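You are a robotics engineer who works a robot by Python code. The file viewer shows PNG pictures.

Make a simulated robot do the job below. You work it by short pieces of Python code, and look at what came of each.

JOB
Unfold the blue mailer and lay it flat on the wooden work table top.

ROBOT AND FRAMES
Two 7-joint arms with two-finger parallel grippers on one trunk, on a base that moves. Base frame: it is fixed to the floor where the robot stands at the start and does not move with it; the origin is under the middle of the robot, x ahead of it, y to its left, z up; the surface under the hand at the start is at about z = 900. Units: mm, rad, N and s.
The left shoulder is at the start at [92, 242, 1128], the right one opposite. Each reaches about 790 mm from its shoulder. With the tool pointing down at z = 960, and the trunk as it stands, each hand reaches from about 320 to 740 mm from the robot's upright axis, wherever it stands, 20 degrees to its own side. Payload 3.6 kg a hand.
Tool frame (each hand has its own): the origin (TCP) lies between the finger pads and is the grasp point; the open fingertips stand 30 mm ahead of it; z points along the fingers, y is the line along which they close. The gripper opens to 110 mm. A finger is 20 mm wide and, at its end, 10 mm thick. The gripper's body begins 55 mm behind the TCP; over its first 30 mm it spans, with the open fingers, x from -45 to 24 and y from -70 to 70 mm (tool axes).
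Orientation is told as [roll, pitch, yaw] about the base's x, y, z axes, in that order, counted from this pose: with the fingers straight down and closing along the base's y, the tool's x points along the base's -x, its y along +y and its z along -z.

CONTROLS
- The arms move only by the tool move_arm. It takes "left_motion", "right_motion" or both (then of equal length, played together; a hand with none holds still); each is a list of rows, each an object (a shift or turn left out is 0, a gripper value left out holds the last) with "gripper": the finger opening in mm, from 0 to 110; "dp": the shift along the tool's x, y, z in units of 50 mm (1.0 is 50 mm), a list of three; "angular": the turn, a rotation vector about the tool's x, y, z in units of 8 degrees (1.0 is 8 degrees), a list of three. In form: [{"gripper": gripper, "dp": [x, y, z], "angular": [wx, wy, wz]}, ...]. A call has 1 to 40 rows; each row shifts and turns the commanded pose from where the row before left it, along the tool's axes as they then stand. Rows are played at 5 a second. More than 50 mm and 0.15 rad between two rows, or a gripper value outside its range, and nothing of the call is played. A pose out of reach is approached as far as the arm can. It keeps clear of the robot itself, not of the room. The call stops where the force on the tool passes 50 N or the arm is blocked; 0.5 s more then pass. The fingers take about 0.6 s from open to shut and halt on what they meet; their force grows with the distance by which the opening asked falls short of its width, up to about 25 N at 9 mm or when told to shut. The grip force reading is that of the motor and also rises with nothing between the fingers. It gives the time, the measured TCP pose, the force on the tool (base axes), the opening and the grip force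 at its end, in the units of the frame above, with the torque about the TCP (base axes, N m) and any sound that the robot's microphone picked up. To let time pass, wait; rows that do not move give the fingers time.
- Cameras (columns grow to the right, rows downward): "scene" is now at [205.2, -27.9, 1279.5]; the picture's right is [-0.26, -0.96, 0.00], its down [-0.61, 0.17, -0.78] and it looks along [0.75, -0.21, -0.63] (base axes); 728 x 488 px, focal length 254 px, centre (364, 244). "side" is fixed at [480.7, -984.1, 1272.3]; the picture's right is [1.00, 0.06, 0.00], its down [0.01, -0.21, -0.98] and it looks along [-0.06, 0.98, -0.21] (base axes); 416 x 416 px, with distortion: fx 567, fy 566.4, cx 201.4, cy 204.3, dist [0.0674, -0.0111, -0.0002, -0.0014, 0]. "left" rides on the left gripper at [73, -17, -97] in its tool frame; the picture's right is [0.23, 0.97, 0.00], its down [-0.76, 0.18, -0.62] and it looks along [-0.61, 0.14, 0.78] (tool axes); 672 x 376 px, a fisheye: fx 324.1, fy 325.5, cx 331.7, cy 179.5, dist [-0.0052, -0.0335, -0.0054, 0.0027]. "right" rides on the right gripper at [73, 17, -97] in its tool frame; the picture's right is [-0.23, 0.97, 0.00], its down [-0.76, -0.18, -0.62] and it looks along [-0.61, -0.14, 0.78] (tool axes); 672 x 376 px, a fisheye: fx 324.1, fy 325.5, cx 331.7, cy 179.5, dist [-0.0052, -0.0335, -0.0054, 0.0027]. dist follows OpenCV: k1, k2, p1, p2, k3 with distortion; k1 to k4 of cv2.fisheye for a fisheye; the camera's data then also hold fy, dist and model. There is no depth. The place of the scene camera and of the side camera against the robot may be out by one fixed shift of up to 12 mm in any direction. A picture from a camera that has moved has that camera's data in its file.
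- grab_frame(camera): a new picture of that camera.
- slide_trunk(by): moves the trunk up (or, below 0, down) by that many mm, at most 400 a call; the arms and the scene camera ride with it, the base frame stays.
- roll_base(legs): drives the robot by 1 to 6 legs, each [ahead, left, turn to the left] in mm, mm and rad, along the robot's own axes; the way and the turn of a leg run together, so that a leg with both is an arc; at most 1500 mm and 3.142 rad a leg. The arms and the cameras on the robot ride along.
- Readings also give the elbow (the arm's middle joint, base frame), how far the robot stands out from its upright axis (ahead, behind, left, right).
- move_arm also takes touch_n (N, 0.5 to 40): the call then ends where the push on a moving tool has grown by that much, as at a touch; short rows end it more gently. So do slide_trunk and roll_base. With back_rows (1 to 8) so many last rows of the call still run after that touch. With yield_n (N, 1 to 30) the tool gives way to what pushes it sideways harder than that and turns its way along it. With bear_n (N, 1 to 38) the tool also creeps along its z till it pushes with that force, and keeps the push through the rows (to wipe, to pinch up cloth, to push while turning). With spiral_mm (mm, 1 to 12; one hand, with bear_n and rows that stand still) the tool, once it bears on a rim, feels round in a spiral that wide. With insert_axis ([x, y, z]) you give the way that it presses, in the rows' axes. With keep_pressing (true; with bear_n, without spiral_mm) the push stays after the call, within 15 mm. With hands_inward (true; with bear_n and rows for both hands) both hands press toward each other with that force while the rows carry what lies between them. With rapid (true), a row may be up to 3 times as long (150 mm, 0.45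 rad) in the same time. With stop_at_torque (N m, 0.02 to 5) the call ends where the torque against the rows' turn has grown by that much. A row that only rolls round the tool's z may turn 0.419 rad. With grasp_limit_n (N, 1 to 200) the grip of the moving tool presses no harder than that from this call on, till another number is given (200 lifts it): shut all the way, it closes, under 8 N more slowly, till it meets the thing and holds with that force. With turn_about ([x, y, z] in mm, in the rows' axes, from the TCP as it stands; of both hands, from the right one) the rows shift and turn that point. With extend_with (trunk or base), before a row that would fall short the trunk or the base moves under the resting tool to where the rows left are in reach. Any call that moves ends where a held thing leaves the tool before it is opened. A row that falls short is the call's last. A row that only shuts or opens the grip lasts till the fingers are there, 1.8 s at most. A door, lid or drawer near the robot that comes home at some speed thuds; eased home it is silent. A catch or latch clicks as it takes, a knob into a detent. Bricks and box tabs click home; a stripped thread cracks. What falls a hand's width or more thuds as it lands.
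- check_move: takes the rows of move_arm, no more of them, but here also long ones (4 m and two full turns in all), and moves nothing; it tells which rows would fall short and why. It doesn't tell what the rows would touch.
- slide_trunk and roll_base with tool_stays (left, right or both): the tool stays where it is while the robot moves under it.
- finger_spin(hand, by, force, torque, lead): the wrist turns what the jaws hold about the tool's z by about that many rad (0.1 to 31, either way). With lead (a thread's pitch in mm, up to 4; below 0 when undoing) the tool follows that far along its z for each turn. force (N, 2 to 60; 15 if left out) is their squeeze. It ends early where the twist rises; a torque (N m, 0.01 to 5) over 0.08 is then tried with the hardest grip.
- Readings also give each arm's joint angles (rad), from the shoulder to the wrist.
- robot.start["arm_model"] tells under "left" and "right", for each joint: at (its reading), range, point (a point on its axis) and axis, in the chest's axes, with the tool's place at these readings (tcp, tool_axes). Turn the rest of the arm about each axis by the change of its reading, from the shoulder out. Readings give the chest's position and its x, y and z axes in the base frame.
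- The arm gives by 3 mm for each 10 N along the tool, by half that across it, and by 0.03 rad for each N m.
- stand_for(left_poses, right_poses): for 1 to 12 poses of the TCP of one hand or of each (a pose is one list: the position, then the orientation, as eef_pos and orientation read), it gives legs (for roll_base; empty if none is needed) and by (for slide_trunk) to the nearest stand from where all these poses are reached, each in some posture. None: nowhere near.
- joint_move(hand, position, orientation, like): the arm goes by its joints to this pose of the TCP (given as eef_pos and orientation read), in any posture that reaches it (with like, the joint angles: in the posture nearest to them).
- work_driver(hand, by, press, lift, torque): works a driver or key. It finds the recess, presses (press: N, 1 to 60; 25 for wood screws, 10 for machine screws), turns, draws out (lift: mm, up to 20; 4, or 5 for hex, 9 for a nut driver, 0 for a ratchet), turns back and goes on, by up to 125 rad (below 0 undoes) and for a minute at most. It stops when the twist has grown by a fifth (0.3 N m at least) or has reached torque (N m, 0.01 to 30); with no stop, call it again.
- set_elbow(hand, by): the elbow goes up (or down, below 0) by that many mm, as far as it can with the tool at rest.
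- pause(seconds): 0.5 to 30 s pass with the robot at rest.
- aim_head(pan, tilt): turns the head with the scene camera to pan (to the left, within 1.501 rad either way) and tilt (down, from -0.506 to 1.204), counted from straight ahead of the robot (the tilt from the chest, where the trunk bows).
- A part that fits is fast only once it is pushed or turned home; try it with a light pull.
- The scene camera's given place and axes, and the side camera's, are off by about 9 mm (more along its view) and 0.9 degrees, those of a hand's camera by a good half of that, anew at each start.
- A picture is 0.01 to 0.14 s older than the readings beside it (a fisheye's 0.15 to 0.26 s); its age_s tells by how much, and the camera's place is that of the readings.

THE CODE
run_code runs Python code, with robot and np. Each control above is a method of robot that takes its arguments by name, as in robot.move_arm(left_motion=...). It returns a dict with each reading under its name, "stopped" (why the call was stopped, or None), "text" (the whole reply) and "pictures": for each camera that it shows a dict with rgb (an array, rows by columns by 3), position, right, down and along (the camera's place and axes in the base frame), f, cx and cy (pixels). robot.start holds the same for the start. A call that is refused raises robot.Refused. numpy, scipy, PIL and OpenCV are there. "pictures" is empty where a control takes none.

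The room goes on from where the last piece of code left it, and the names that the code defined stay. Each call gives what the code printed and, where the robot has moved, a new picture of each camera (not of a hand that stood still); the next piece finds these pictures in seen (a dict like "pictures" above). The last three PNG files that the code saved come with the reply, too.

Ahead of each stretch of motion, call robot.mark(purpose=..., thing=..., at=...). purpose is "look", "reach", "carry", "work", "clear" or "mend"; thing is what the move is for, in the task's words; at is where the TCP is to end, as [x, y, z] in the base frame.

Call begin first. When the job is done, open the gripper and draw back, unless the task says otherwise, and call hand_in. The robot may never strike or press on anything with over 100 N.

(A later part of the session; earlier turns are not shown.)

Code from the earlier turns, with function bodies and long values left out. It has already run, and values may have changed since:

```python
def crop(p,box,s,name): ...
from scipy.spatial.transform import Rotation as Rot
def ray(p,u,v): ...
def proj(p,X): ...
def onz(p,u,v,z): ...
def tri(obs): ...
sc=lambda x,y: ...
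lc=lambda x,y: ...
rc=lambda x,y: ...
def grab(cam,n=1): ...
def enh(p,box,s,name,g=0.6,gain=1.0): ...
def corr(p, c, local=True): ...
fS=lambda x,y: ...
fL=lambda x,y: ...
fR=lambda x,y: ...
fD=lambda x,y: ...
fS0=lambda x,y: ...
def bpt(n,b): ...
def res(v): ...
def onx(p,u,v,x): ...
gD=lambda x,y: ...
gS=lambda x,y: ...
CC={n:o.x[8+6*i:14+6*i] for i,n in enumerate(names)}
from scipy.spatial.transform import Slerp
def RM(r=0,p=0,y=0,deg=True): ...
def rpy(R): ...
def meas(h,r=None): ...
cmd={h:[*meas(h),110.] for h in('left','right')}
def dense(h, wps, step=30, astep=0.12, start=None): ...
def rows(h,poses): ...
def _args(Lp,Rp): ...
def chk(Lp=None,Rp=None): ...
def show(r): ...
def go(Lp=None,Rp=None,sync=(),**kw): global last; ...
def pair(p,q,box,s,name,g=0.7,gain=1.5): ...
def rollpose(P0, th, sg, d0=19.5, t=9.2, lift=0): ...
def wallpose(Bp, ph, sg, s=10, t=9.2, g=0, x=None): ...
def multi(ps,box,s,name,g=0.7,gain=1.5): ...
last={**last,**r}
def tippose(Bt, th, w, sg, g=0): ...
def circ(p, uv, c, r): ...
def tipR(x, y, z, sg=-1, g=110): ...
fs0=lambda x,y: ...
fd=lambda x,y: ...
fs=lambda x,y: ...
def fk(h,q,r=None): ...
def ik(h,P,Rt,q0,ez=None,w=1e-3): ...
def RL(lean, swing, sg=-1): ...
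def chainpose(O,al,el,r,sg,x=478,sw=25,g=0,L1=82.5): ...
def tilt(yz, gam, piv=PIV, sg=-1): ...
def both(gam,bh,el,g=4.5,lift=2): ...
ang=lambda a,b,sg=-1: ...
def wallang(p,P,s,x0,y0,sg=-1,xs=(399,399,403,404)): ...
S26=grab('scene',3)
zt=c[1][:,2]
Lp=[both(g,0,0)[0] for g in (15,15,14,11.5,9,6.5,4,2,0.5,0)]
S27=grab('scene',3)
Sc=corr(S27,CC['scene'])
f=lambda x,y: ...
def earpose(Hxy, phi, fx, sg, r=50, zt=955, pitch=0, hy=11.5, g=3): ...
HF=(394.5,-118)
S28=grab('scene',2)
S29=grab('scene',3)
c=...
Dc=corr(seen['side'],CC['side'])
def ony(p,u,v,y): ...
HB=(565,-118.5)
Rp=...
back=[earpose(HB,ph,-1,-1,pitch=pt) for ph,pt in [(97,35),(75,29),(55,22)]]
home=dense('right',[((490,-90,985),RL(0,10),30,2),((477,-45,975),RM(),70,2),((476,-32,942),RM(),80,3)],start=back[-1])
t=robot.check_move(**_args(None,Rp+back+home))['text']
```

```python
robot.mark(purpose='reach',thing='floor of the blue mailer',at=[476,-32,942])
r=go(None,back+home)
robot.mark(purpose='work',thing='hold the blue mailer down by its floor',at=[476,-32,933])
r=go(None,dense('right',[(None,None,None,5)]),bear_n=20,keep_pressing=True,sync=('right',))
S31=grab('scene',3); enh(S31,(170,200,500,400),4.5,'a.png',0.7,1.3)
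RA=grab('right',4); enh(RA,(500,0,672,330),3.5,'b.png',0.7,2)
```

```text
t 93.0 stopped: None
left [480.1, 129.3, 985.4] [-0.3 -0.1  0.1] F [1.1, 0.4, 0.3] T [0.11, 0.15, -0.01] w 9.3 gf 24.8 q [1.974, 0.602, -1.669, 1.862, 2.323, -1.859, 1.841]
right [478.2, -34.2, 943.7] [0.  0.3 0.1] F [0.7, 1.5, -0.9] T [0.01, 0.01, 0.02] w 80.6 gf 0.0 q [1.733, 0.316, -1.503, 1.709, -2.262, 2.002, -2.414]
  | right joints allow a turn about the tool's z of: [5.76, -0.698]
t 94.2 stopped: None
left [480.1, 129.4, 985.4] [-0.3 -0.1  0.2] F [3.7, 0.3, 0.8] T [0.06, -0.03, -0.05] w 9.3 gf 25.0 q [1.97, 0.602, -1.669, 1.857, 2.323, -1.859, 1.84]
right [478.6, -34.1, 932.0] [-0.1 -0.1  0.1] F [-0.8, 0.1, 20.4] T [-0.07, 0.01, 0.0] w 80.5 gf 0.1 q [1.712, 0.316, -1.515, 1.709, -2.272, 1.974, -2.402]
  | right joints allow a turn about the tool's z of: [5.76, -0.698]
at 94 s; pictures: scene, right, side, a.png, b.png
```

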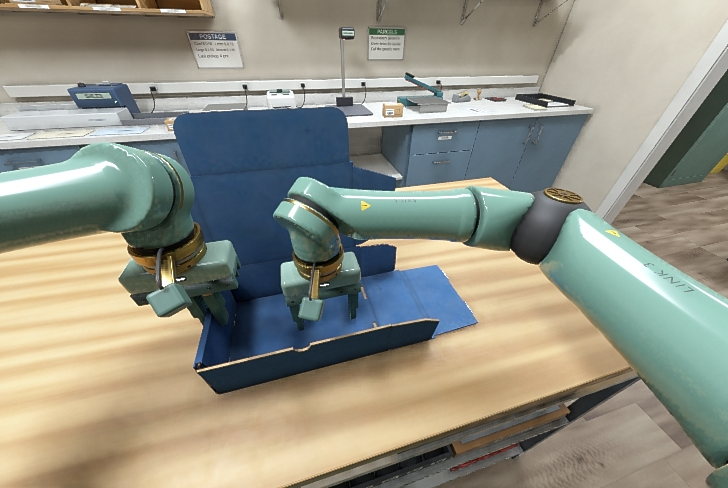

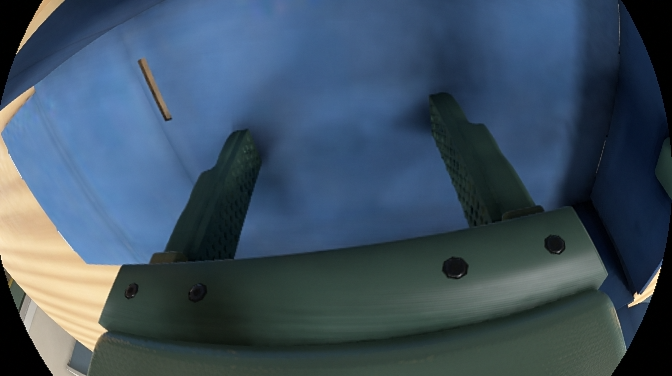

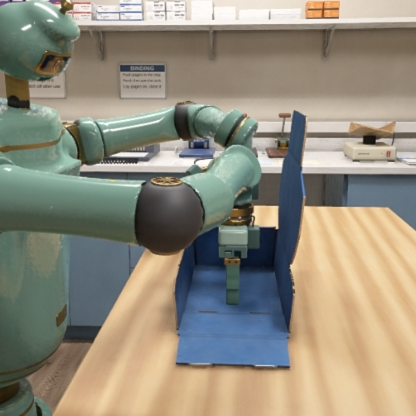

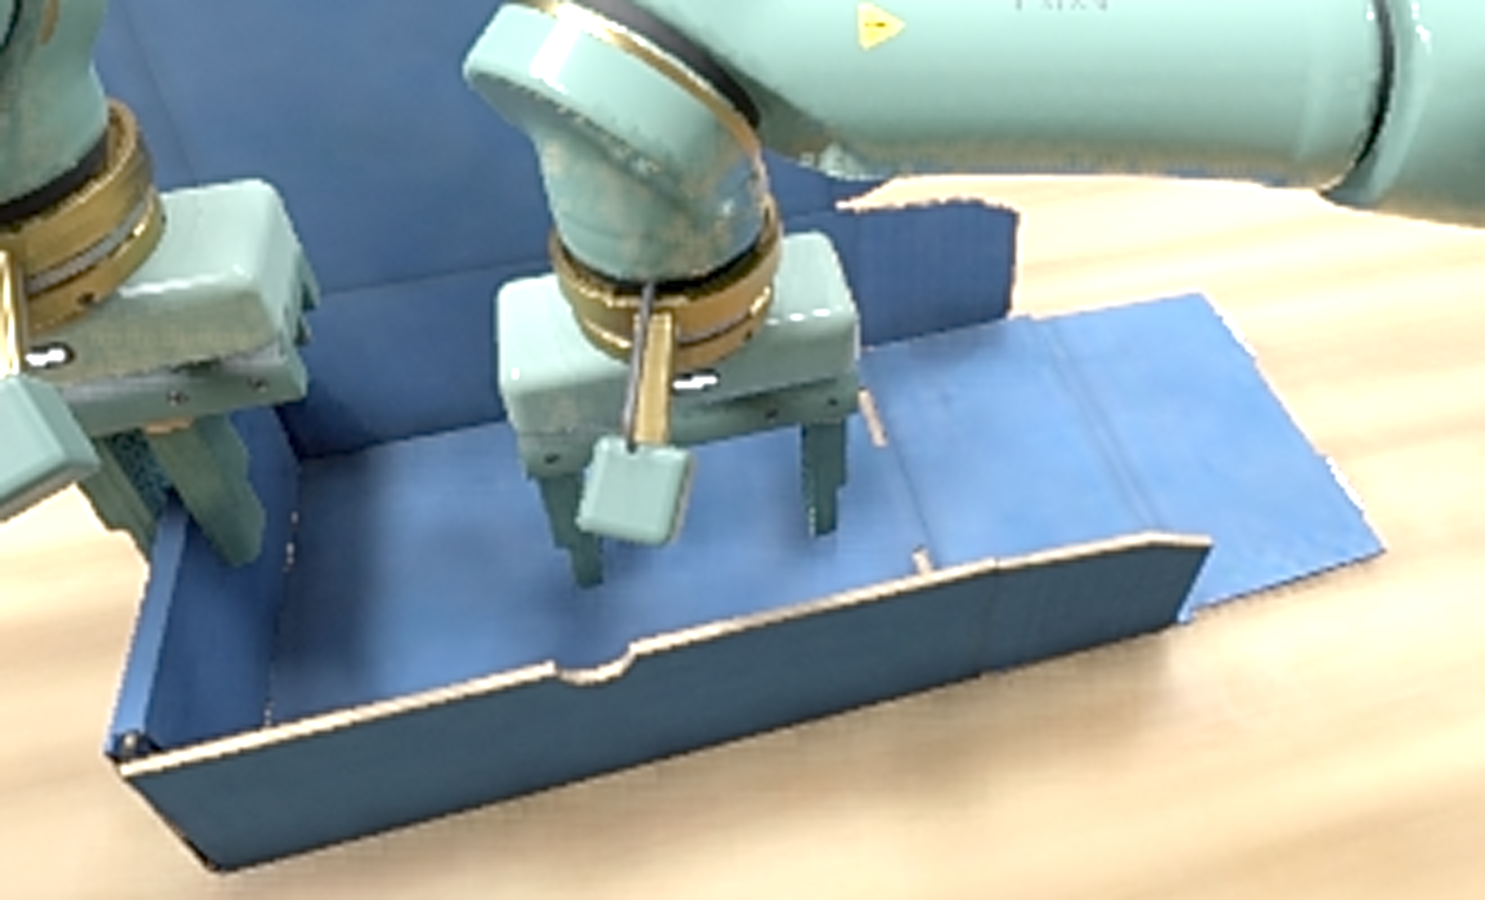

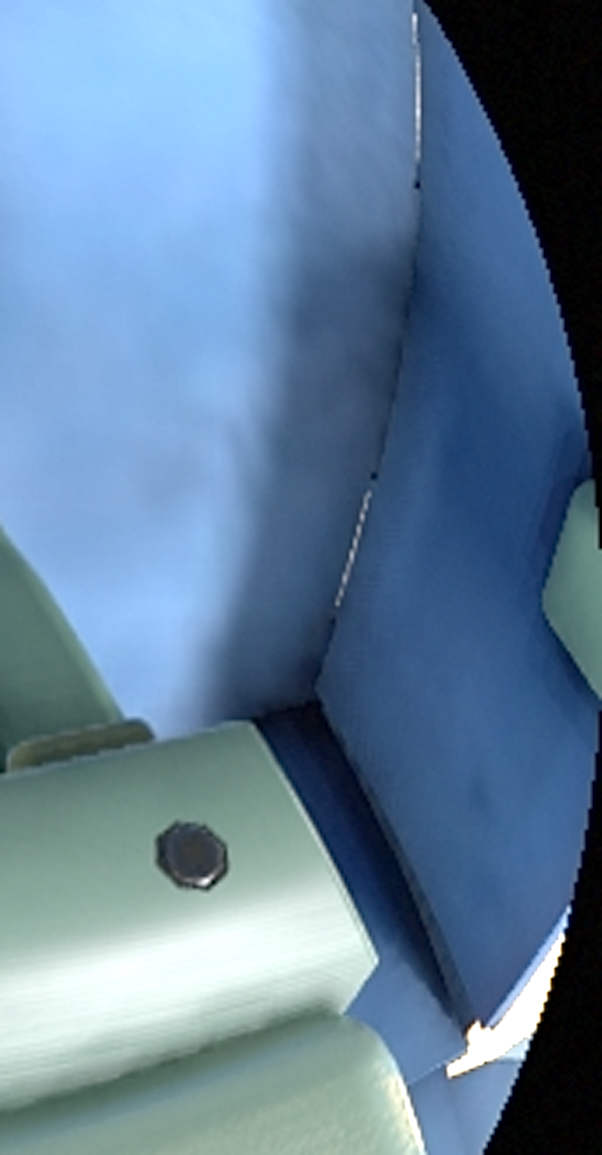

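```python
BL=np.array([478,133.2,982.])
Lp=[(cmd['left'][0],cmd['left'][1],26)]+[wallpose(BL,ph,1,s=s,g=g) for ph,s,g in [(3,18,26),(10,11,26),(17,7,24),(24,6,22)]]
t=robot.check_move(**_args(Lp,None))['text']; print(t)
if t.startswith('every row'):
    robot.mark(purpose='reach',thing='top of the left side wall of the blue mailer',at=Lp[-1][0].tolist())
    r=go(Lp,None); print(cmd['left'][0])
    RB=grab('right',4); pair(RA,RB,(560,0,672,330),3.5,'b.png',0.7,2)
```

```text
every row is in reach
t 96.6 stopped: None
left [478.3, 119.1, 1001.7] [23.8  0.3  0.2] F [0.1, -0.2, 0.8] T [-0.01, 0.0, -0.02] w 22.0 gf 0.0 q [2.178, 0.291, -1.923, 1.707, 2.559, -2.114, 2.032]
right [478.6, -34.1, 932.0] [-0.1 -0.2  0.1] F [0.2, -0.5, 19.6] T [-0.04, 0.04, 0.01] w 80.5 gf 0.0 q [1.712, 0.316, -1.515, 1.709, -2.272, 1.976, -2.402]
  | left joints allow a turn about the tool's z of: [4.363, -0.873]
[ 478.   117.6 1001.3]
at 97 s; pictures: scene, left, side, b.png
```

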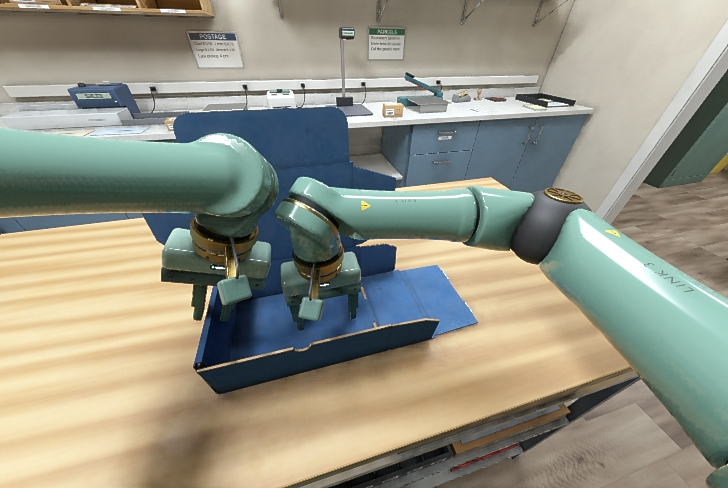

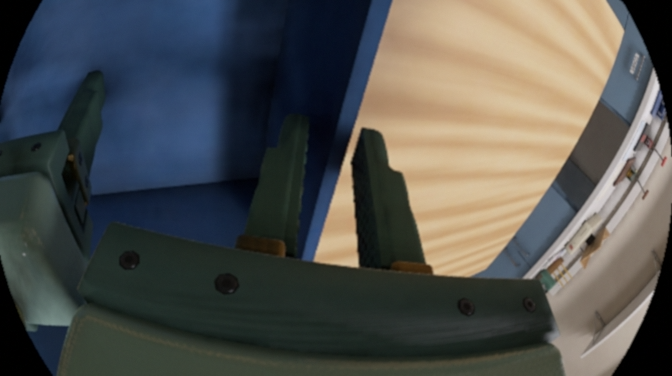

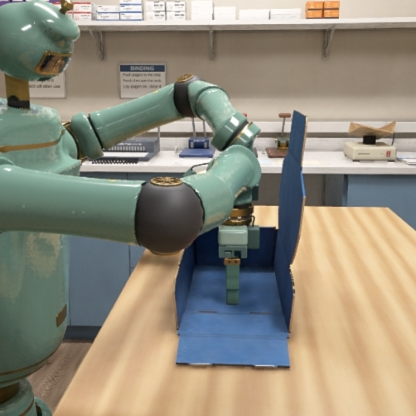

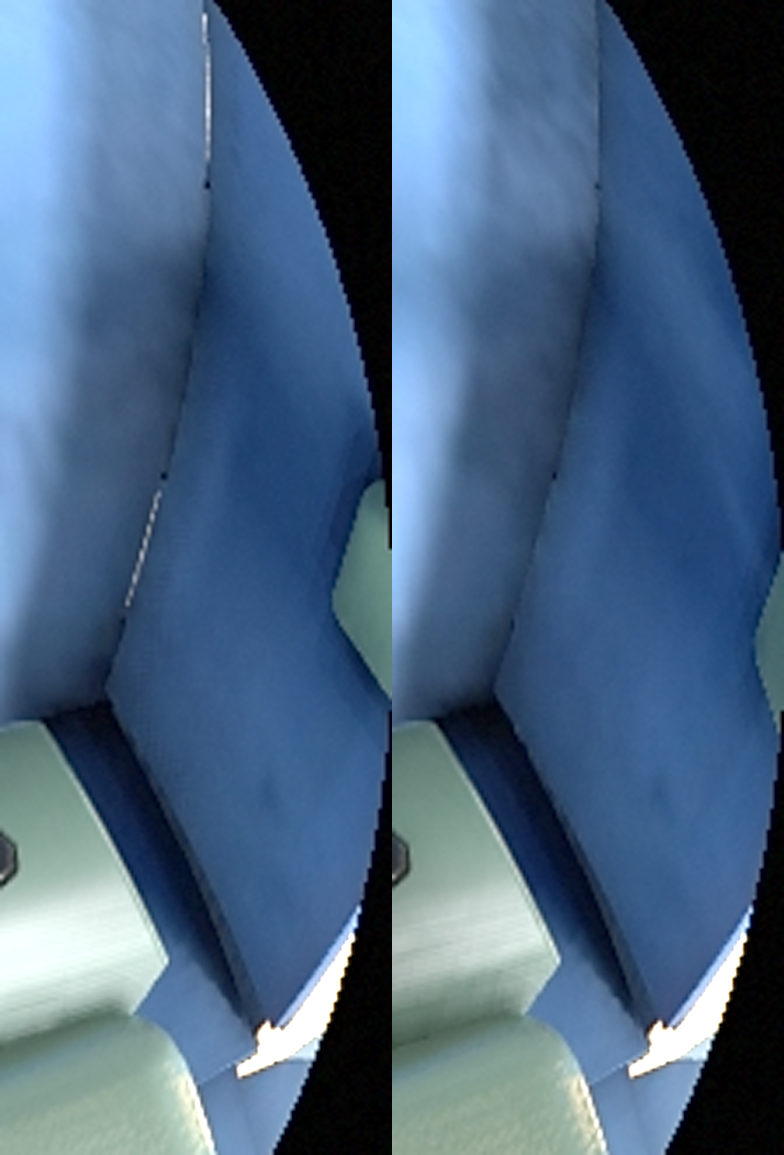

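```python
BL=np.array([478,132.8,982.])
Lp=[wallpose(BL,24,1,s=6)]*2+[wallpose(BL+[0,0,l],ph,1,s=6) for ph,l in [(20,1),(16,2),(12,2.5),(8,2.5),(4,2.5),(0,2.5),(-4,2.5),(-8,2.5)]]
robot.mark(purpose='work',thing='left inner wall of the blue mailer: draw its tabs out of the slots',at=Lp[-1][0].tolist())
r=go(Lp,None); print(cmd['left'][0])
RC=grab('right',4); pair(RB,RC,(560,0,672,330),3.5,'b.png',0.7,2)
```

```text
t 99.2 stopped: None
left [477.9, 131.8, 1006.1] [-7.5 -0.2  0. ] F [1.7, 4.6, -5.2] T [0.33, -0.07, 0.04] w 9.2 gf 25.2 q [1.96, 0.677, -1.597, 1.878, 2.346, -1.799, 1.765]
right [478.8, -34.2, 932.0] [-0.1 -0.1  0.1] F [-0.8, -2.3, 20.0] T [-0.11, 0.04, -0.03] w 80.5 gf 0.0 q [1.709, 0.318, -1.515, 1.707, -2.272, 1.972, -2.402]
  | left joints allow a turn about the tool's z of: [5.411, -1.92]
[ 478.   132.  1008.9]
at 99 s; pictures: scene, left, side, b.png
```

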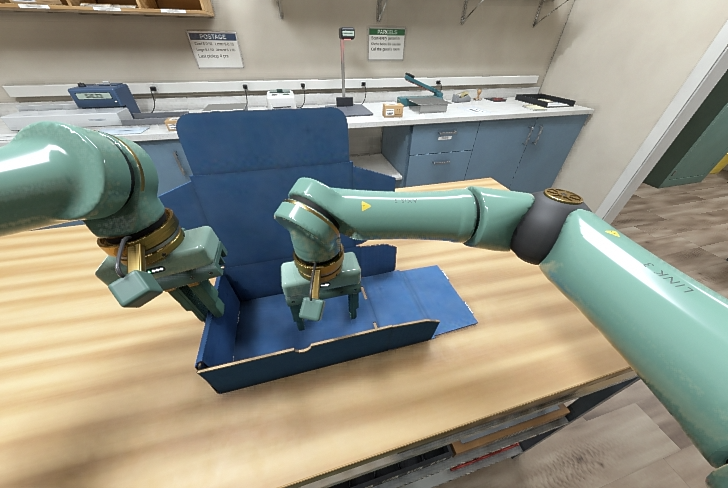

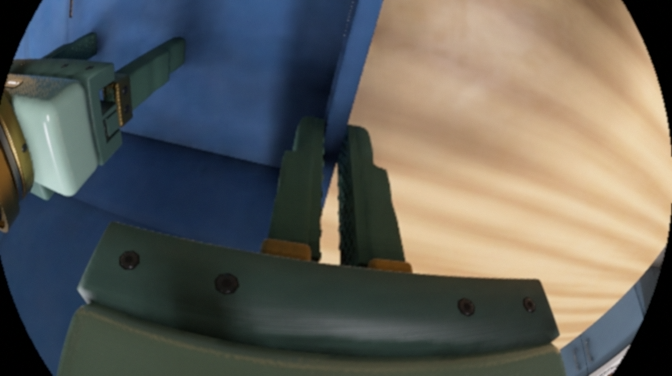

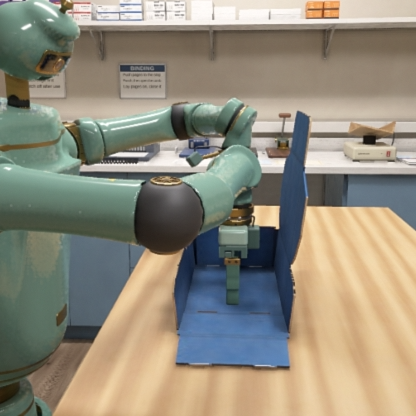

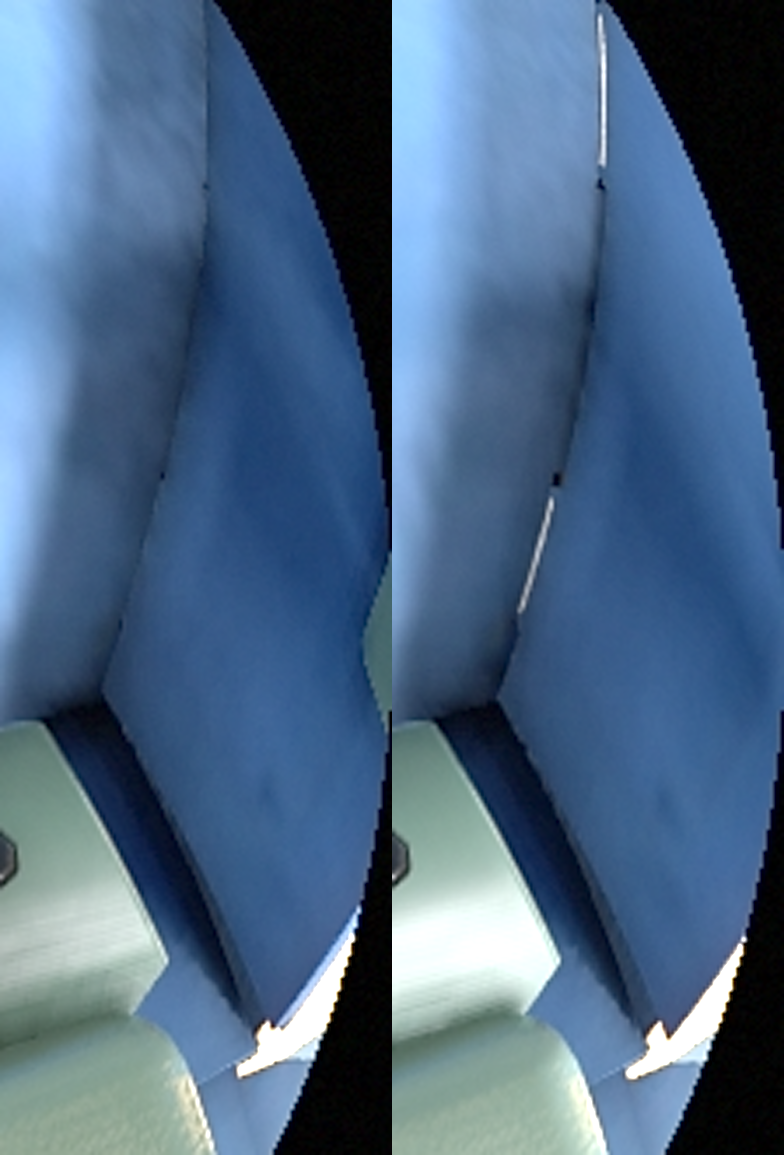

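```python
BtL=cmd['left'][0]-tippose([0,0,0],8,9.1,1)[0]; print(BtL)
Lp=[tippose(BtL+[0,o,dz],th,w,1) for th,w,o,dz in [(12,9.5,1.0,0.3),(16,9.8,1.8,0.4),(20,10,2.5,0.4)]]
robot.mark(purpose='work',thing='left side wall of the blue mailer: unroll it outward',at=Lp[-1][0].tolist())
r=go(Lp,None)
RD=grab('right',4); pair(RC,RD,(560,0,672,330),3.5,'b.png',0.7,2)
```

```text
[478.  132.3 978.6]
t 100.3 stopped: None
left [478.2, 137.9, 1005.9] [-19.9  -0.3  -0.1] F [-0.4, -2.9, -6.6] T [0.23, -0.17, 0.08] w 11.0 gf 24.5 q [1.843, 0.81, -1.482, 1.918, 2.311, -1.642, 1.599]
right [478.7, -34.2, 932.0] [-0.1 -0.2  0.1] F [-0.1, 0.6, 18.7] T [-0.05, 0.07, -0.02] w 80.5 gf 0.0 q [1.709, 0.316, -1.515, 1.705, -2.272, 1.972, -2.402]
  | left joints allow a turn about the tool's z of: [5.411, -2.094]
at 100 s; pictures: scene, left, side, b.png
```

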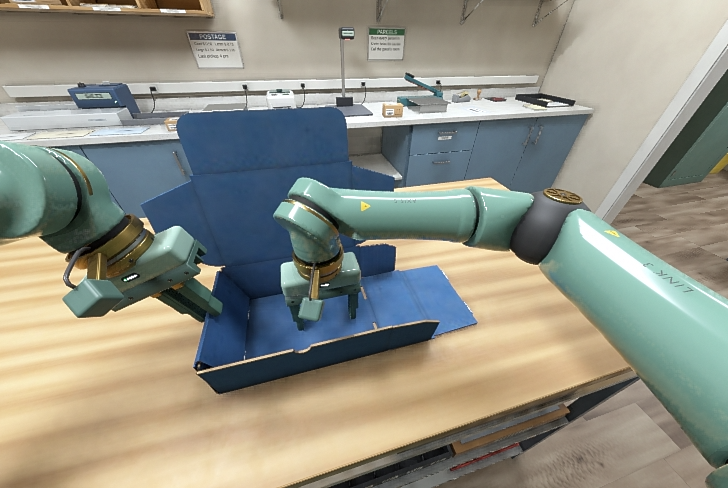

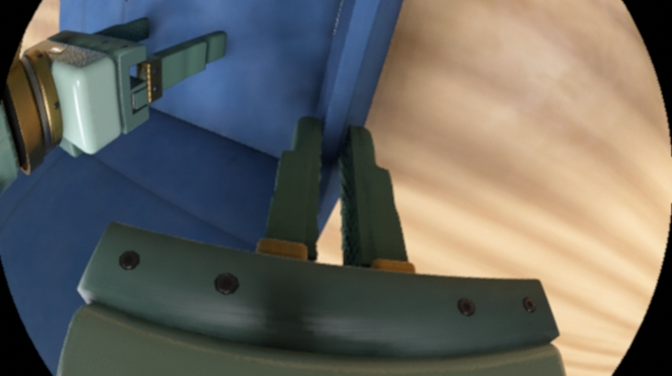

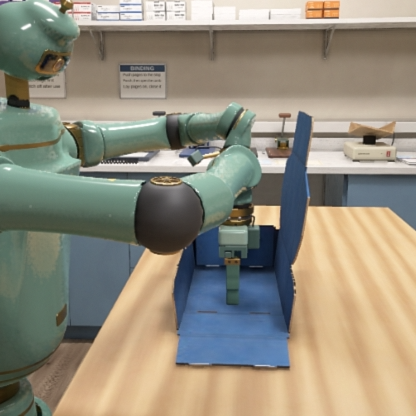

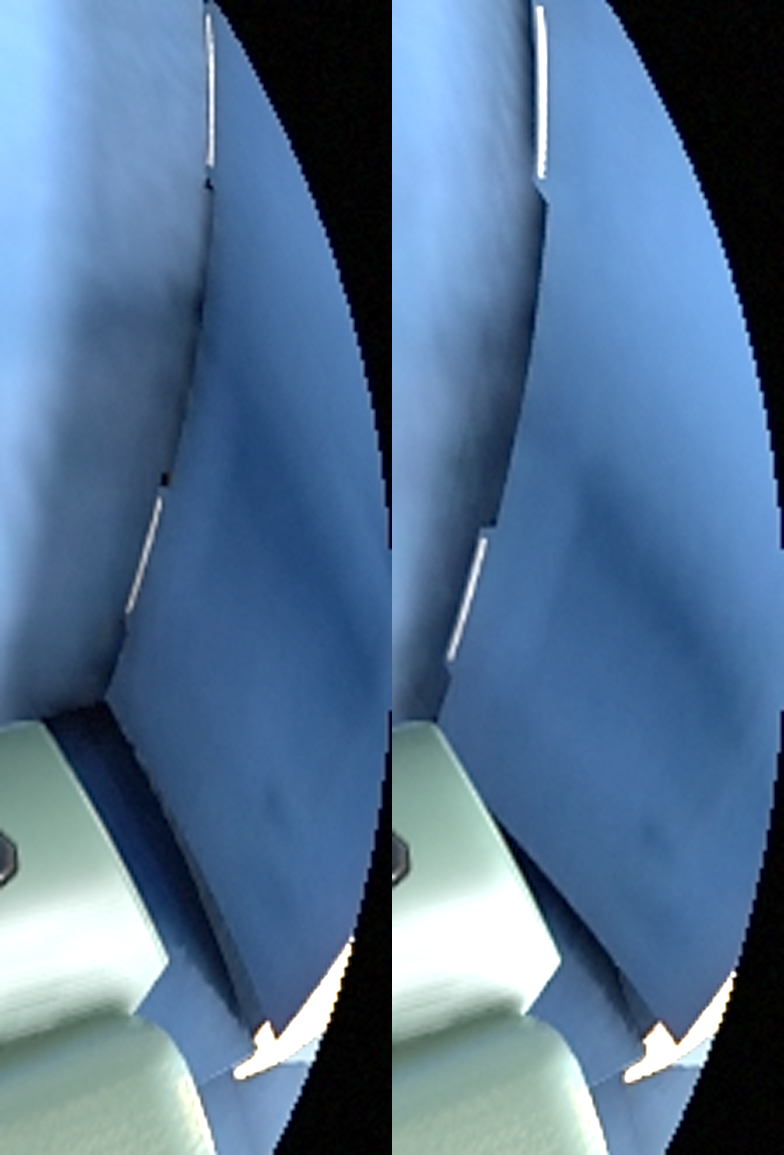

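```python
Lp=[tippose(BtL+[0,o,dz],th,w,1) for th,w,o,dz in [(25,10.4,3.3,0.2),(31,10.8,4.3,0),(37,11.2,5.5,-.2),(43,12,7,-.5),(49,12.5,8.8,-.8),(55,13,11,-1)]]
robot.mark(purpose='work',thing='left side wall of the blue mailer: unroll it outward',at=Lp[-1][0].tolist())
r=go(Lp,None); print(last['left_elbow'])
S32=grab('scene',3); enh(S32,(150,230,300,400),6,'a.png',0.7,1.5)
D32=grab('side',3); enh(D32,(160,90,340,380),3.5,'b.png',0.7,1.3)
```

```text
t 101.8 stopped: None
left [477.2, 163.6, 1002.8] [-55.6  -0.1   0.1] F [1.0, -1.5, 4.0] T [-0.08, 0.0, 0.03] w 11.6 gf 25.2 q [1.422, 1.077, -1.197, 1.906, 2.512, -1.203, 0.946]
right [477.9, -32.3, 932.2] [-0.1 -0.2  0.1] F [1.0, 0.5, 18.2] T [-0.15, 0.02, -0.02] w 80.4 gf 0.1 q [1.709, 0.314, -1.517, 1.703, -2.272, 1.97, -2.403]
  | left joints allow a turn about the tool's z of: [5.061, -2.443]
[254.8, 501.1, 1078.6]
at 102 s; pictures: scene, left, side, a.png, b.png
```

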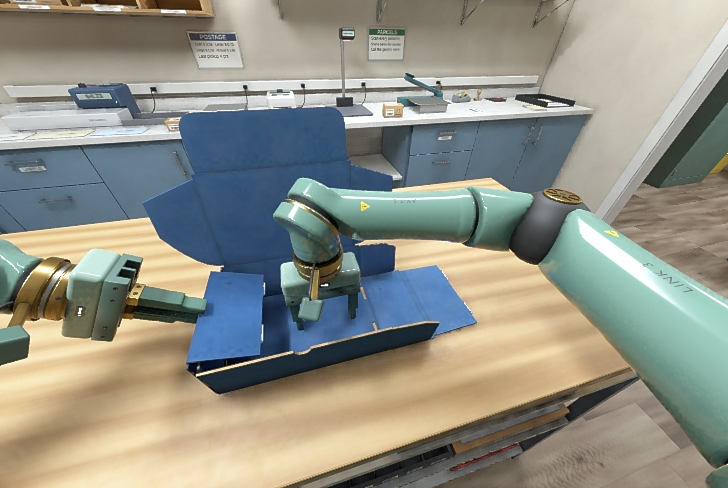

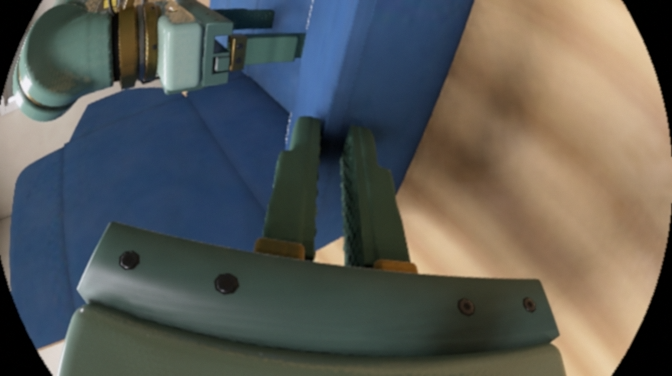

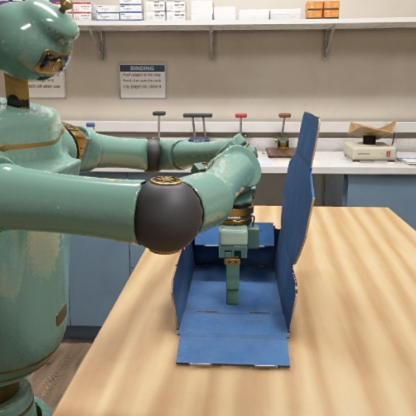

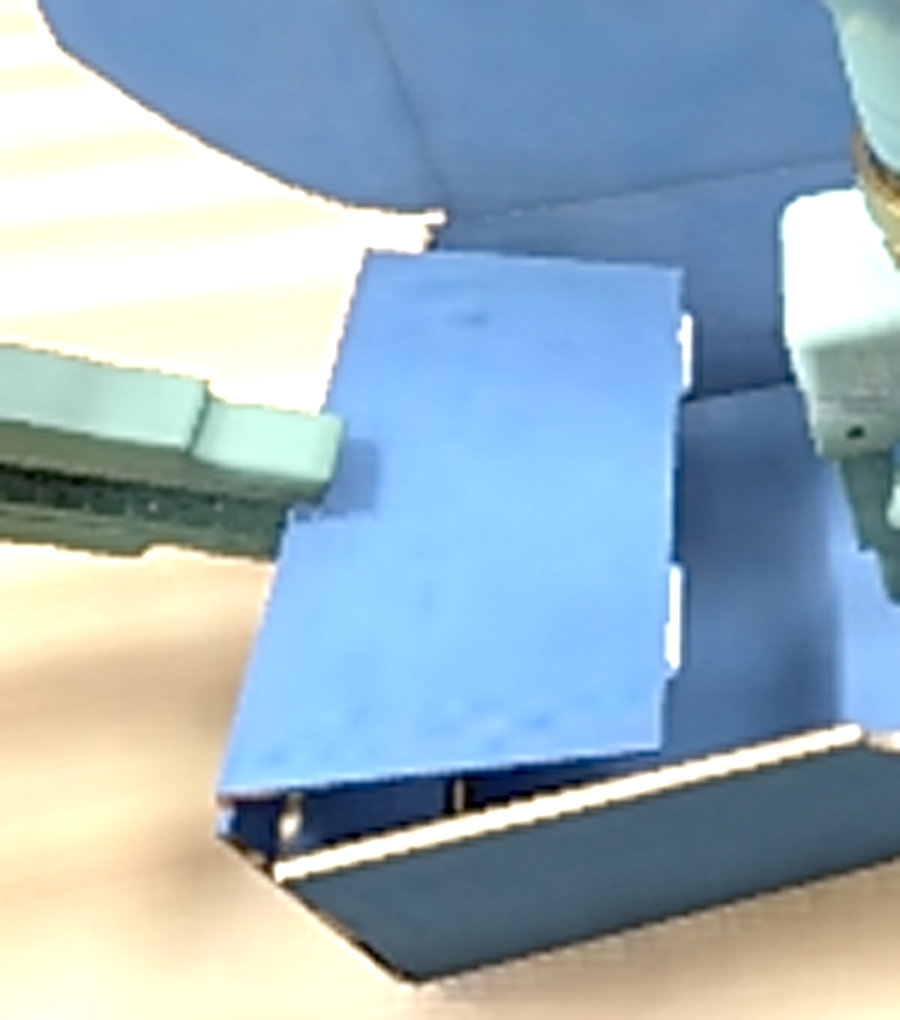

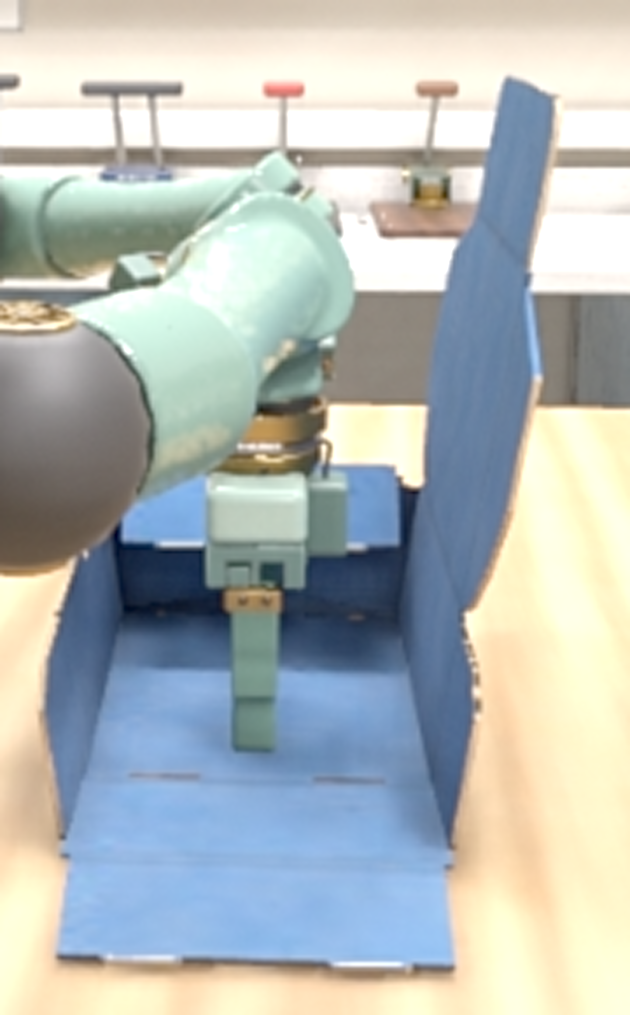

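```python
Dc=corr(D32,CC['side']); fd=lambda x,y:(160+x/3.5-.5,90+y/3.5-.5)
for n,xy,y in [('base',(434,783),-119),('hinge',(467,610),-116),('lidTR',(529,275),-108),('flapT',(541,378),-181),('flapM',(515,500),-181),('tuck',(558,100),-100),('earB',(452,848),-192),('earT',(479,705),-192),('fronttop',(60,612),-116)]:
    print(n,ony(Dc,*fd(*xy),y))
Sc=corr(S32,CC['scene']); print(tri([(Sc,402,175),(Dc,*fd(541,378))]),tri([(Sc,351,160),(Dc,*fd(529,275))]))
enh(S32,(320,90,420,290),5,'a.png',0.7,1.3)
HBK=np.array([561.,901.5])
def lidpose(r,delta,yt=-102,lean=90,sw=0,g=0,tw=0):
    # fingers straddle the lid from its right side; r: distance from the back hinge, delta: lid's lean from upright
    a=np.radians(delta)
    R=Rot.from_rotvec([0,a+np.radians(tw),0]).as_matrix()@Rot.from_rotvec([np.radians(lean-90),0,0]).as_matrix()@RM(90)@Rot.from_rotvec([0,0,np.pi/2]).as_matrix()
    T=np.array([HBK[0]+r*np.sin(a),yt,HBK[1]+r*np.cos(a)])
    return (T-30*R[:,2],R,g)
print(np.round(lidpose(130,0)[1],2),np.round(lidpose(130,0,lean=75)[1],2))
q0=np.array(last['right_joint angles'])
for lean in (90,75,105):
  for r_,dl in [(130,10),(130,35),(120,55),(110,55)]:
    P=lidpose(r_,dl,lean=lean); q,e,ea,el=ik('right',P[0],P[1],np.array([1.2,1.0,-1,1.6,-1.3,1.2,-1.3]),ez=1050)
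    print(lean,r_,dl,P[0],np.round(q,2).tolist(),round(e,1),round(ea,1),el,fk('right',q)[2][5])
```

```text
base [ 559.9 -119.   904.6]
hinge [ 573.  -116.   986.9]
lidTR [ 596.2 -108.  1138.7]
flapT [ 593.1 -181.  1107.4]
flapM [ 584.4 -181.  1055.9]
tuck [ 606.7 -100.  1214.2]
earB [ 561.6 -192.   906.5]
earT [ 571.1 -192.   970.4]
fronttop [ 388.1 -116.   982.9]
(array([ 589.9, -198.4, 1109.4]), [1.7, 1.7]) (array([ 596.1, -110.3, 1139.5]), [0.5, 0.5])
[[-0.  1.  0.]
 [ 0.  0.  1.]
 [ 1.  0. -0.]] [[-0.   1.   0. ]
 [ 0.3  0.   1. ]
 [ 1.   0.  -0.3]]
90 130 10 [ 583.6 -132.  1029.5] [1.4, 0.77, -1.28, 1.32, -0.58, 1.24, -1.79] 0.0 0.0 [ 319.5 -438.6 1049.7] [ 583.6 -322.  1029.5]
90 130 35 [ 635.6 -132.  1008. ] [1.45, 0.57, -1.34, 0.91, -0.64, 1.49, -1.52] 0.0 0.0 [ 356.3 -385.3 1049.7] [ 635.6 -322.  1008. ]
90 120 55 [ 659.3 -132.   970.3] [1.5, 0.37, -1.58, 0.48, -0.53, 1.76, -1.43] 0.0 0.0 [ 380.9 -325.1 1049.1] [ 659.4 -322.   970.3]
90 110 55 [ 651.1 -132.   964.6] [1.5, 0.42, -1.62, 0.6, -0.46, 1.68, -1.42] 0.0 0.0 [ 375.2 -342.8 1049.3] [ 651.2 -322.   964.6]
75 130 10 [ 584.9 -131.  1037.2] [1.39, 0.72, -1.06, 1.32, -1.09, 1.4, -1.5] 0.0 0.0 [ 329.2 -426.9 1049.9] [ 593.5 -314.5 1085.6]
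75 130 35 [ 640.  -131.  1014.4] [1.44, 0.36, -0.85, 0.64, -1.51, 1.96, -1.51] 0.0 0.0 [ 379.4 -331.3 1050.4] [ 668.3 -314.5 1054.6]
75 120 55 [ 665.7 -131.   974.8] [1.55, 0.22, -1.33, 0.19, -1.1, 2.03, -1.49] 6.8 7.3 [ 394.8 -280.1 1068. ] [ 676.1 -316.2 1010.2]
75 110 55 [ 657.5 -131.   969. ] [1.54, 0.22, -1.39, 0.19, -1.07, 2.07, -1.53] 5.3 5.7 [ 394.  -280.  1064.3] [ 674.6 -316.1 1003.2]
105 130 10 [ 582.2 -131.  1021.9] [1.43, 0.76, -1.52, 1.3, -0.1, 1.28, -2.19] 0.0 0.0 [ 322.1 -435.6 1049.5] [ 573.7 -314.5  973.4]
105 130 35 [ 631.1 -131.  1001.6] [1.46, 0.65, -1.59, 1.08, -0.05, 1.28, -1.77] 0.0 0.0 [ 343.3 -407.  1049.5] [ 603.  -314.5  961.3]
105 120 55 [ 652.9 -131.   965.9] [1.49, 0.57, -1.74, 0.94, 0.05, 1.29, -1.5] 0.0 0.0 [ 355.6 -386.5 1049.4] [ 612.7 -314.5  937.6]
105 110 55 [ 644.7 -131.   960.1] [1.49, 0.6, -1.76, 0.99, 0.08, 1.27, -1.53] 0.0 0.0 [ 351.9 -393.  1049.4] [ 604.5 -314.5  931.9]
at 102 s; pictures: a.png
```

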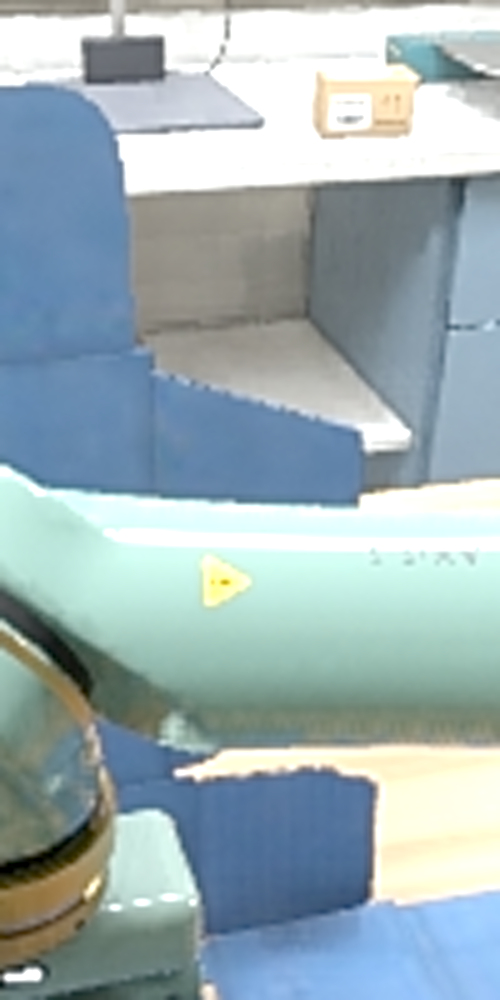

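```python
print(tri([(Sc,391.5,175.9),(Dc,*fd(541,378))]))
HBK=np.array([560.,901.5])
def gpts(h,P,R,g):
    pts=[]
    for s in(-1,1):
        for x in(-11,11):
            for z in(30,5,-25,-50):
                for y in (g/2,g/2+(10 if z>5 else 15)): pts.append((x,s*y,z))
        for x in(-24,24):
            for z in(-55,-115): pts.append((x,s*max(60,g/2+15),z))
        for z in(-63,-112): pts.append((-45,s*32,z))
    cy=17 if h=='right' else -17
    for d in np.vstack([np.eye(3),-np.eye(3)])*22: pts.append((80+d[0],cy+d[1],-107+d[2]))
    for z in(-130,-190,-235):
        for a in np.arange(8)*np.pi/4: pts.append((46*np.cos(a),46*np.sin(a),z))
    return np.array(pts,float)@R.T+P
Rh=lidpose(124,8.7)[1]; sl=Slerp([0,1],Rot.from_matrix([RM(),Rh]))
cmd['right']=[meas('right')[0]-[0,0,8.5],meas('right')[1],80]
Rp=dense('right',[((478,-40,985),RM(),66,2),((478,-100,1045),sl(.17).as_matrix(),54,3),((500,-185,1062),sl(.5).as_matrix(),46,5),((555,-238,1040),sl(.83).as_matrix(),42,5),(lidpose(124,8.7,yt=-200)[0],Rh,40,3)])
for P,R,g in Rp:
    G=gpts('right',P,R,g); d=(HBK[0]+(G[:,2]-901.5)*np.tan(np.radians(8.7)))-G[:,0]
    m=G[:,1]>-197
    print(P,round(d[m].min()) if m.any() else None,round(G[:,2].min()),round(G[:,1].max()))
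Rin=dense('right',[(lidpose(124,8.7,yt=-99)[0],Rh,30,4)],start=Rp[-1])
chk(None,Rp+Rin)
```

```text
(array([ 592.9, -180.6, 1106.9]), [0.4, 0.4])
[477.9 -36.1 954.4] 55 924 24
[478. -40. 985.] 59 955 20
[ 478.  -60. 1005.] 55 972 -2
[ 478.  -80. 1025.] 52 989 -25
[ 478. -100. 1045.] 46 1008 -50
[ 482.4 -117.  1048.4] 32 1010 -72
[ 486.8 -134.  1051.8] 21 1012 -88
[ 491.2 -151.  1055.2] 14 1016 -105
[ 495.6 -168.  1058.6] 19 1021 -122
[ 500. -185. 1062.] 13 1026 -140
[ 511.  -195.6 1057.6] 28 1024 -151
[ 522.  -206.2 1053.2] 26 1022 -163
[ 533.  -216.8 1048.8] 23 1022 -175
[ 544.  -227.4 1044.4] 11 1017 -188
[ 555. -238. 1040.] None 1008 -201
[ 562.9 -235.3 1034.7] None 998 -200
[ 570.8 -232.7 1029.4] None 986 -200
[ 578.8 -230.  1024.1] None 975 -200
every row is in reach
at 102 s; pictures: scene, side
```

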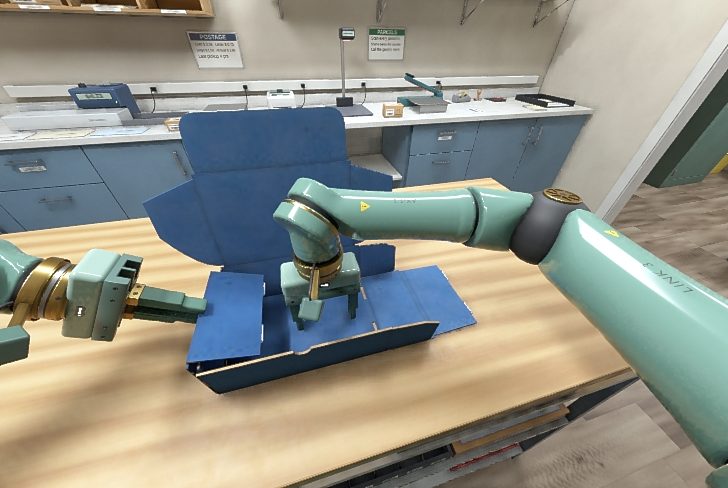

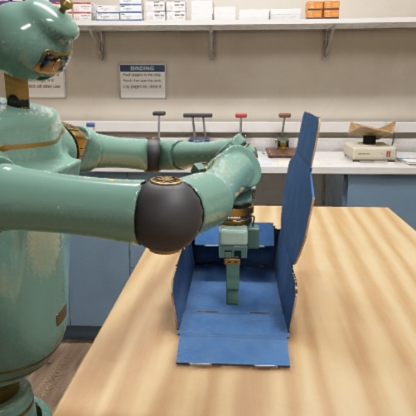

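```python
Rp=dense('right',[(cmd['right'][0]+[0,0,18],None,80,1),((476,-42,990),RM(),66,2),((470,-100,1045),sl(.17).as_matrix(),54,3),((488,-188,1062),sl(.5).as_matrix(),46,5),((548,-242,1042),sl(.83).as_matrix(),42,5),(lidpose(124,8.7,yt=-200)[0],Rh,40,3)])
robot.mark(purpose='reach',thing='lid of the blue mailer',at=Rp[-1][0].tolist())
r=go(None,Rp); print(cmd['right'][0],last['right_elbow'])
```

```text
t 106.8 stopped: None
left [478.9, 164.0, 1001.9] [-55.5   0.1   0.1] F [-1.9, 0.1, 5.0] T [-0.07, 0.04, -0.06] w 11.0 gf 24.8 q [1.426, 1.077, -1.197, 1.906, 2.515, -1.208, 0.949]
right [580.2, -230.7, 1022.7] [-90.8  80.8 179.3] F [0.1, 0.2, -0.2] T [-0.02, 0.05, 0.02] w 40.0 gf 0.1 q [1.115, 0.777, -0.723, 1.183, -1.079, 1.674, -1.791]
  | right joints allow a turn about the tool's z of: [5.061, -1.222]
[ 578.8 -230.  1024.1] [292.3, -446.0, 1001.2]
at 107 s; pictures: scene, right, side
```

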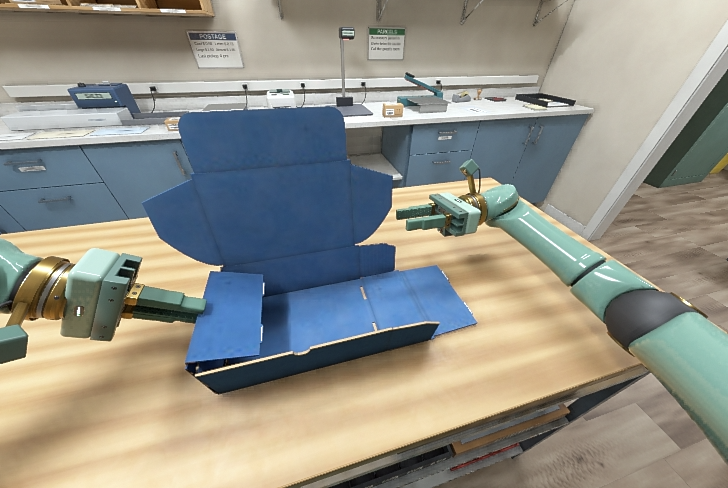

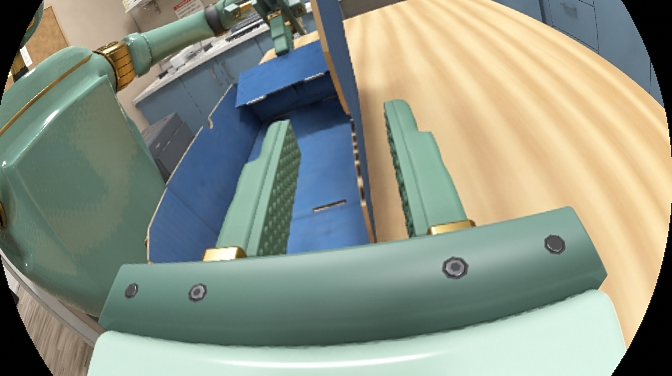

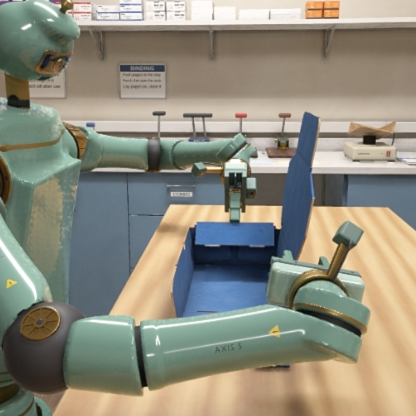

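```python
hold=lidpose(125,8.4,yt=-99)
Rp=dense('right',[(hold[0],hold[1],24,5),(None,None,0,2)])
robot.mark(purpose='reach',thing='lid of the blue mailer',at=hold[0].tolist())
r=go(None,Rp); print(cmd['right'][0],last['right_elbow'])
S33=grab('scene',3); enh(S33,(320,150,460,290),6,'a.png',0.7,1.3)
```

```text
t 109.1 stopped: None
left [479.0, 164.2, 1001.9] [-55.5   0.1   0.1] F [-1.8, 0.3, 5.3] T [-0.1, 0.03, -0.02] w 11.0 gf 25.1 q [1.426, 1.079, -1.197, 1.906, 2.515, -1.208, 0.949]
right [578.2, -129.4, 1023.2] [-92.5  81.2 177.6] F [-0.5, 0.1, 1.2] T [-0.02, 0.04, -0.03] w 2.7 gf 25.1 q [1.087, 0.637, -0.733, 1.347, -1.091, 1.379, -1.588]
  | right joints allow a turn about the tool's z of: [5.585, -1.396]
[ 578.3 -129.  1025.2] [306.6, -411.3, 980.7]
at 109 s; pictures: scene, right, side, a.png
```

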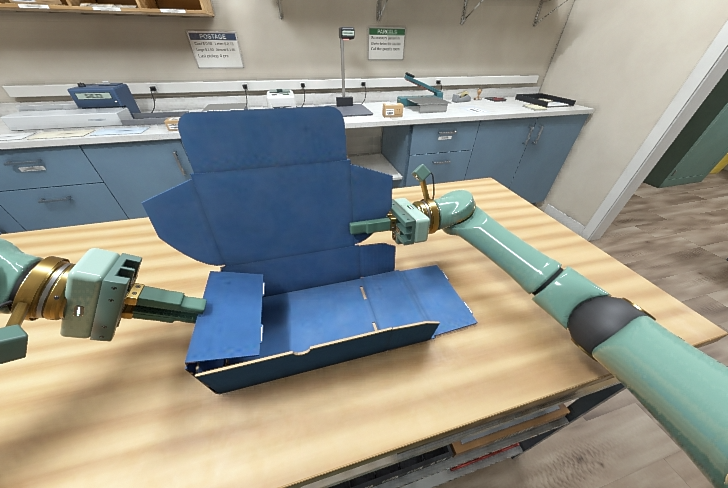

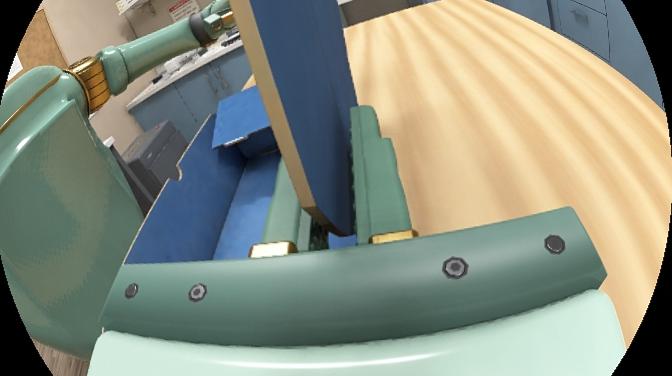

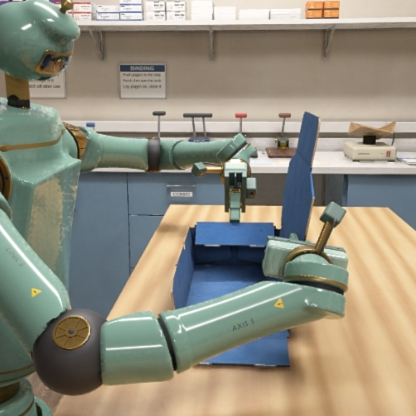

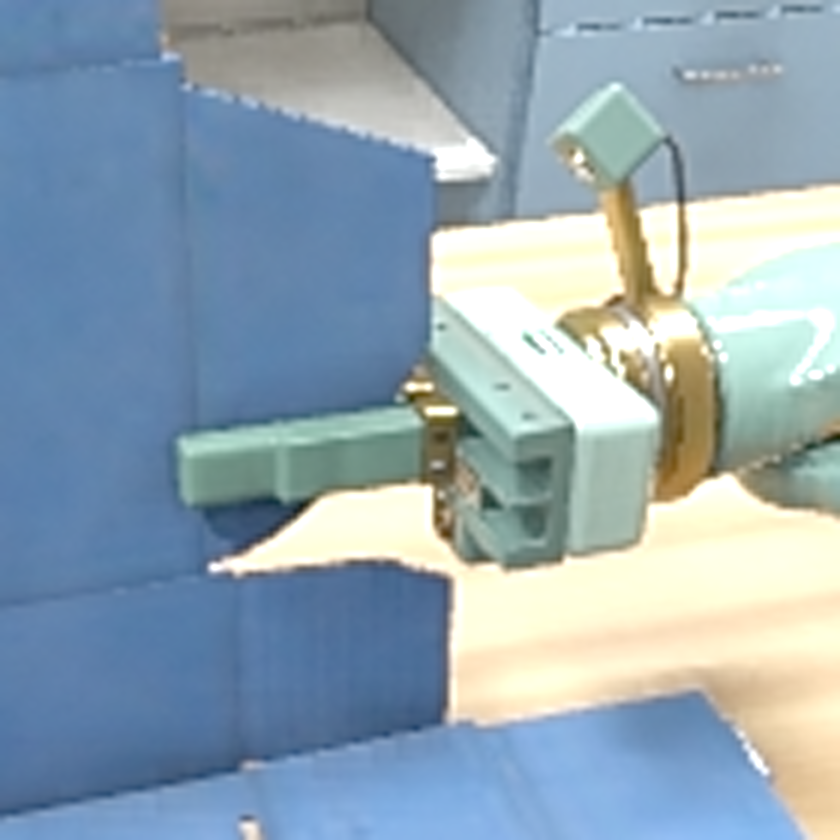

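```python
c=cmd['left']
Lp=dense('left',[(None,None,26,1),(c[0]-9*c[1][:,2],None,28,1),((478,178,1035),RM(-44),40,2),((478,160,1065),RM(-27),66,3),((478,135,1078),RM(-10),92,3),((478,115,1075),RM(0),110,2)])
robot.mark(purpose='reach',thing='free edge of the left inner wall of the blue mailer',at=Lp[-1][0].tolist())
r=go(Lp,None); print(cmd['left'][0])
S34=grab('scene',3); enh(S34,(140,220,320,420),5.5,'a.png',0.7,1.5)
```

```text
t 114.3 stopped: None
left [478.1, 115.2, 1076.3] [-0.1  0.1  0. ] F [-0.7, 0.0, 0.6] T [0.0, -0.01, 0.01] w 110.1 gf 0.0 q [2.155, 0.532, -1.627, 1.751, 2.597, -2.023, 1.899]
right [578.2, -129.8, 1022.9] [-92.9  81.2 177. ] F [-0.4, -0.3, 0.4] T [0.05, 0.07, -0.07] w 2.7 gf 24.7 q [1.084, 0.641, -0.73, 1.354, -1.089, 1.374, -1.585]
  | left joints allow a turn about the tool's z of: [5.411, -1.745]
[ 478.  115. 1075.]
at 114 s; pictures: scene, left, side, a.png
```

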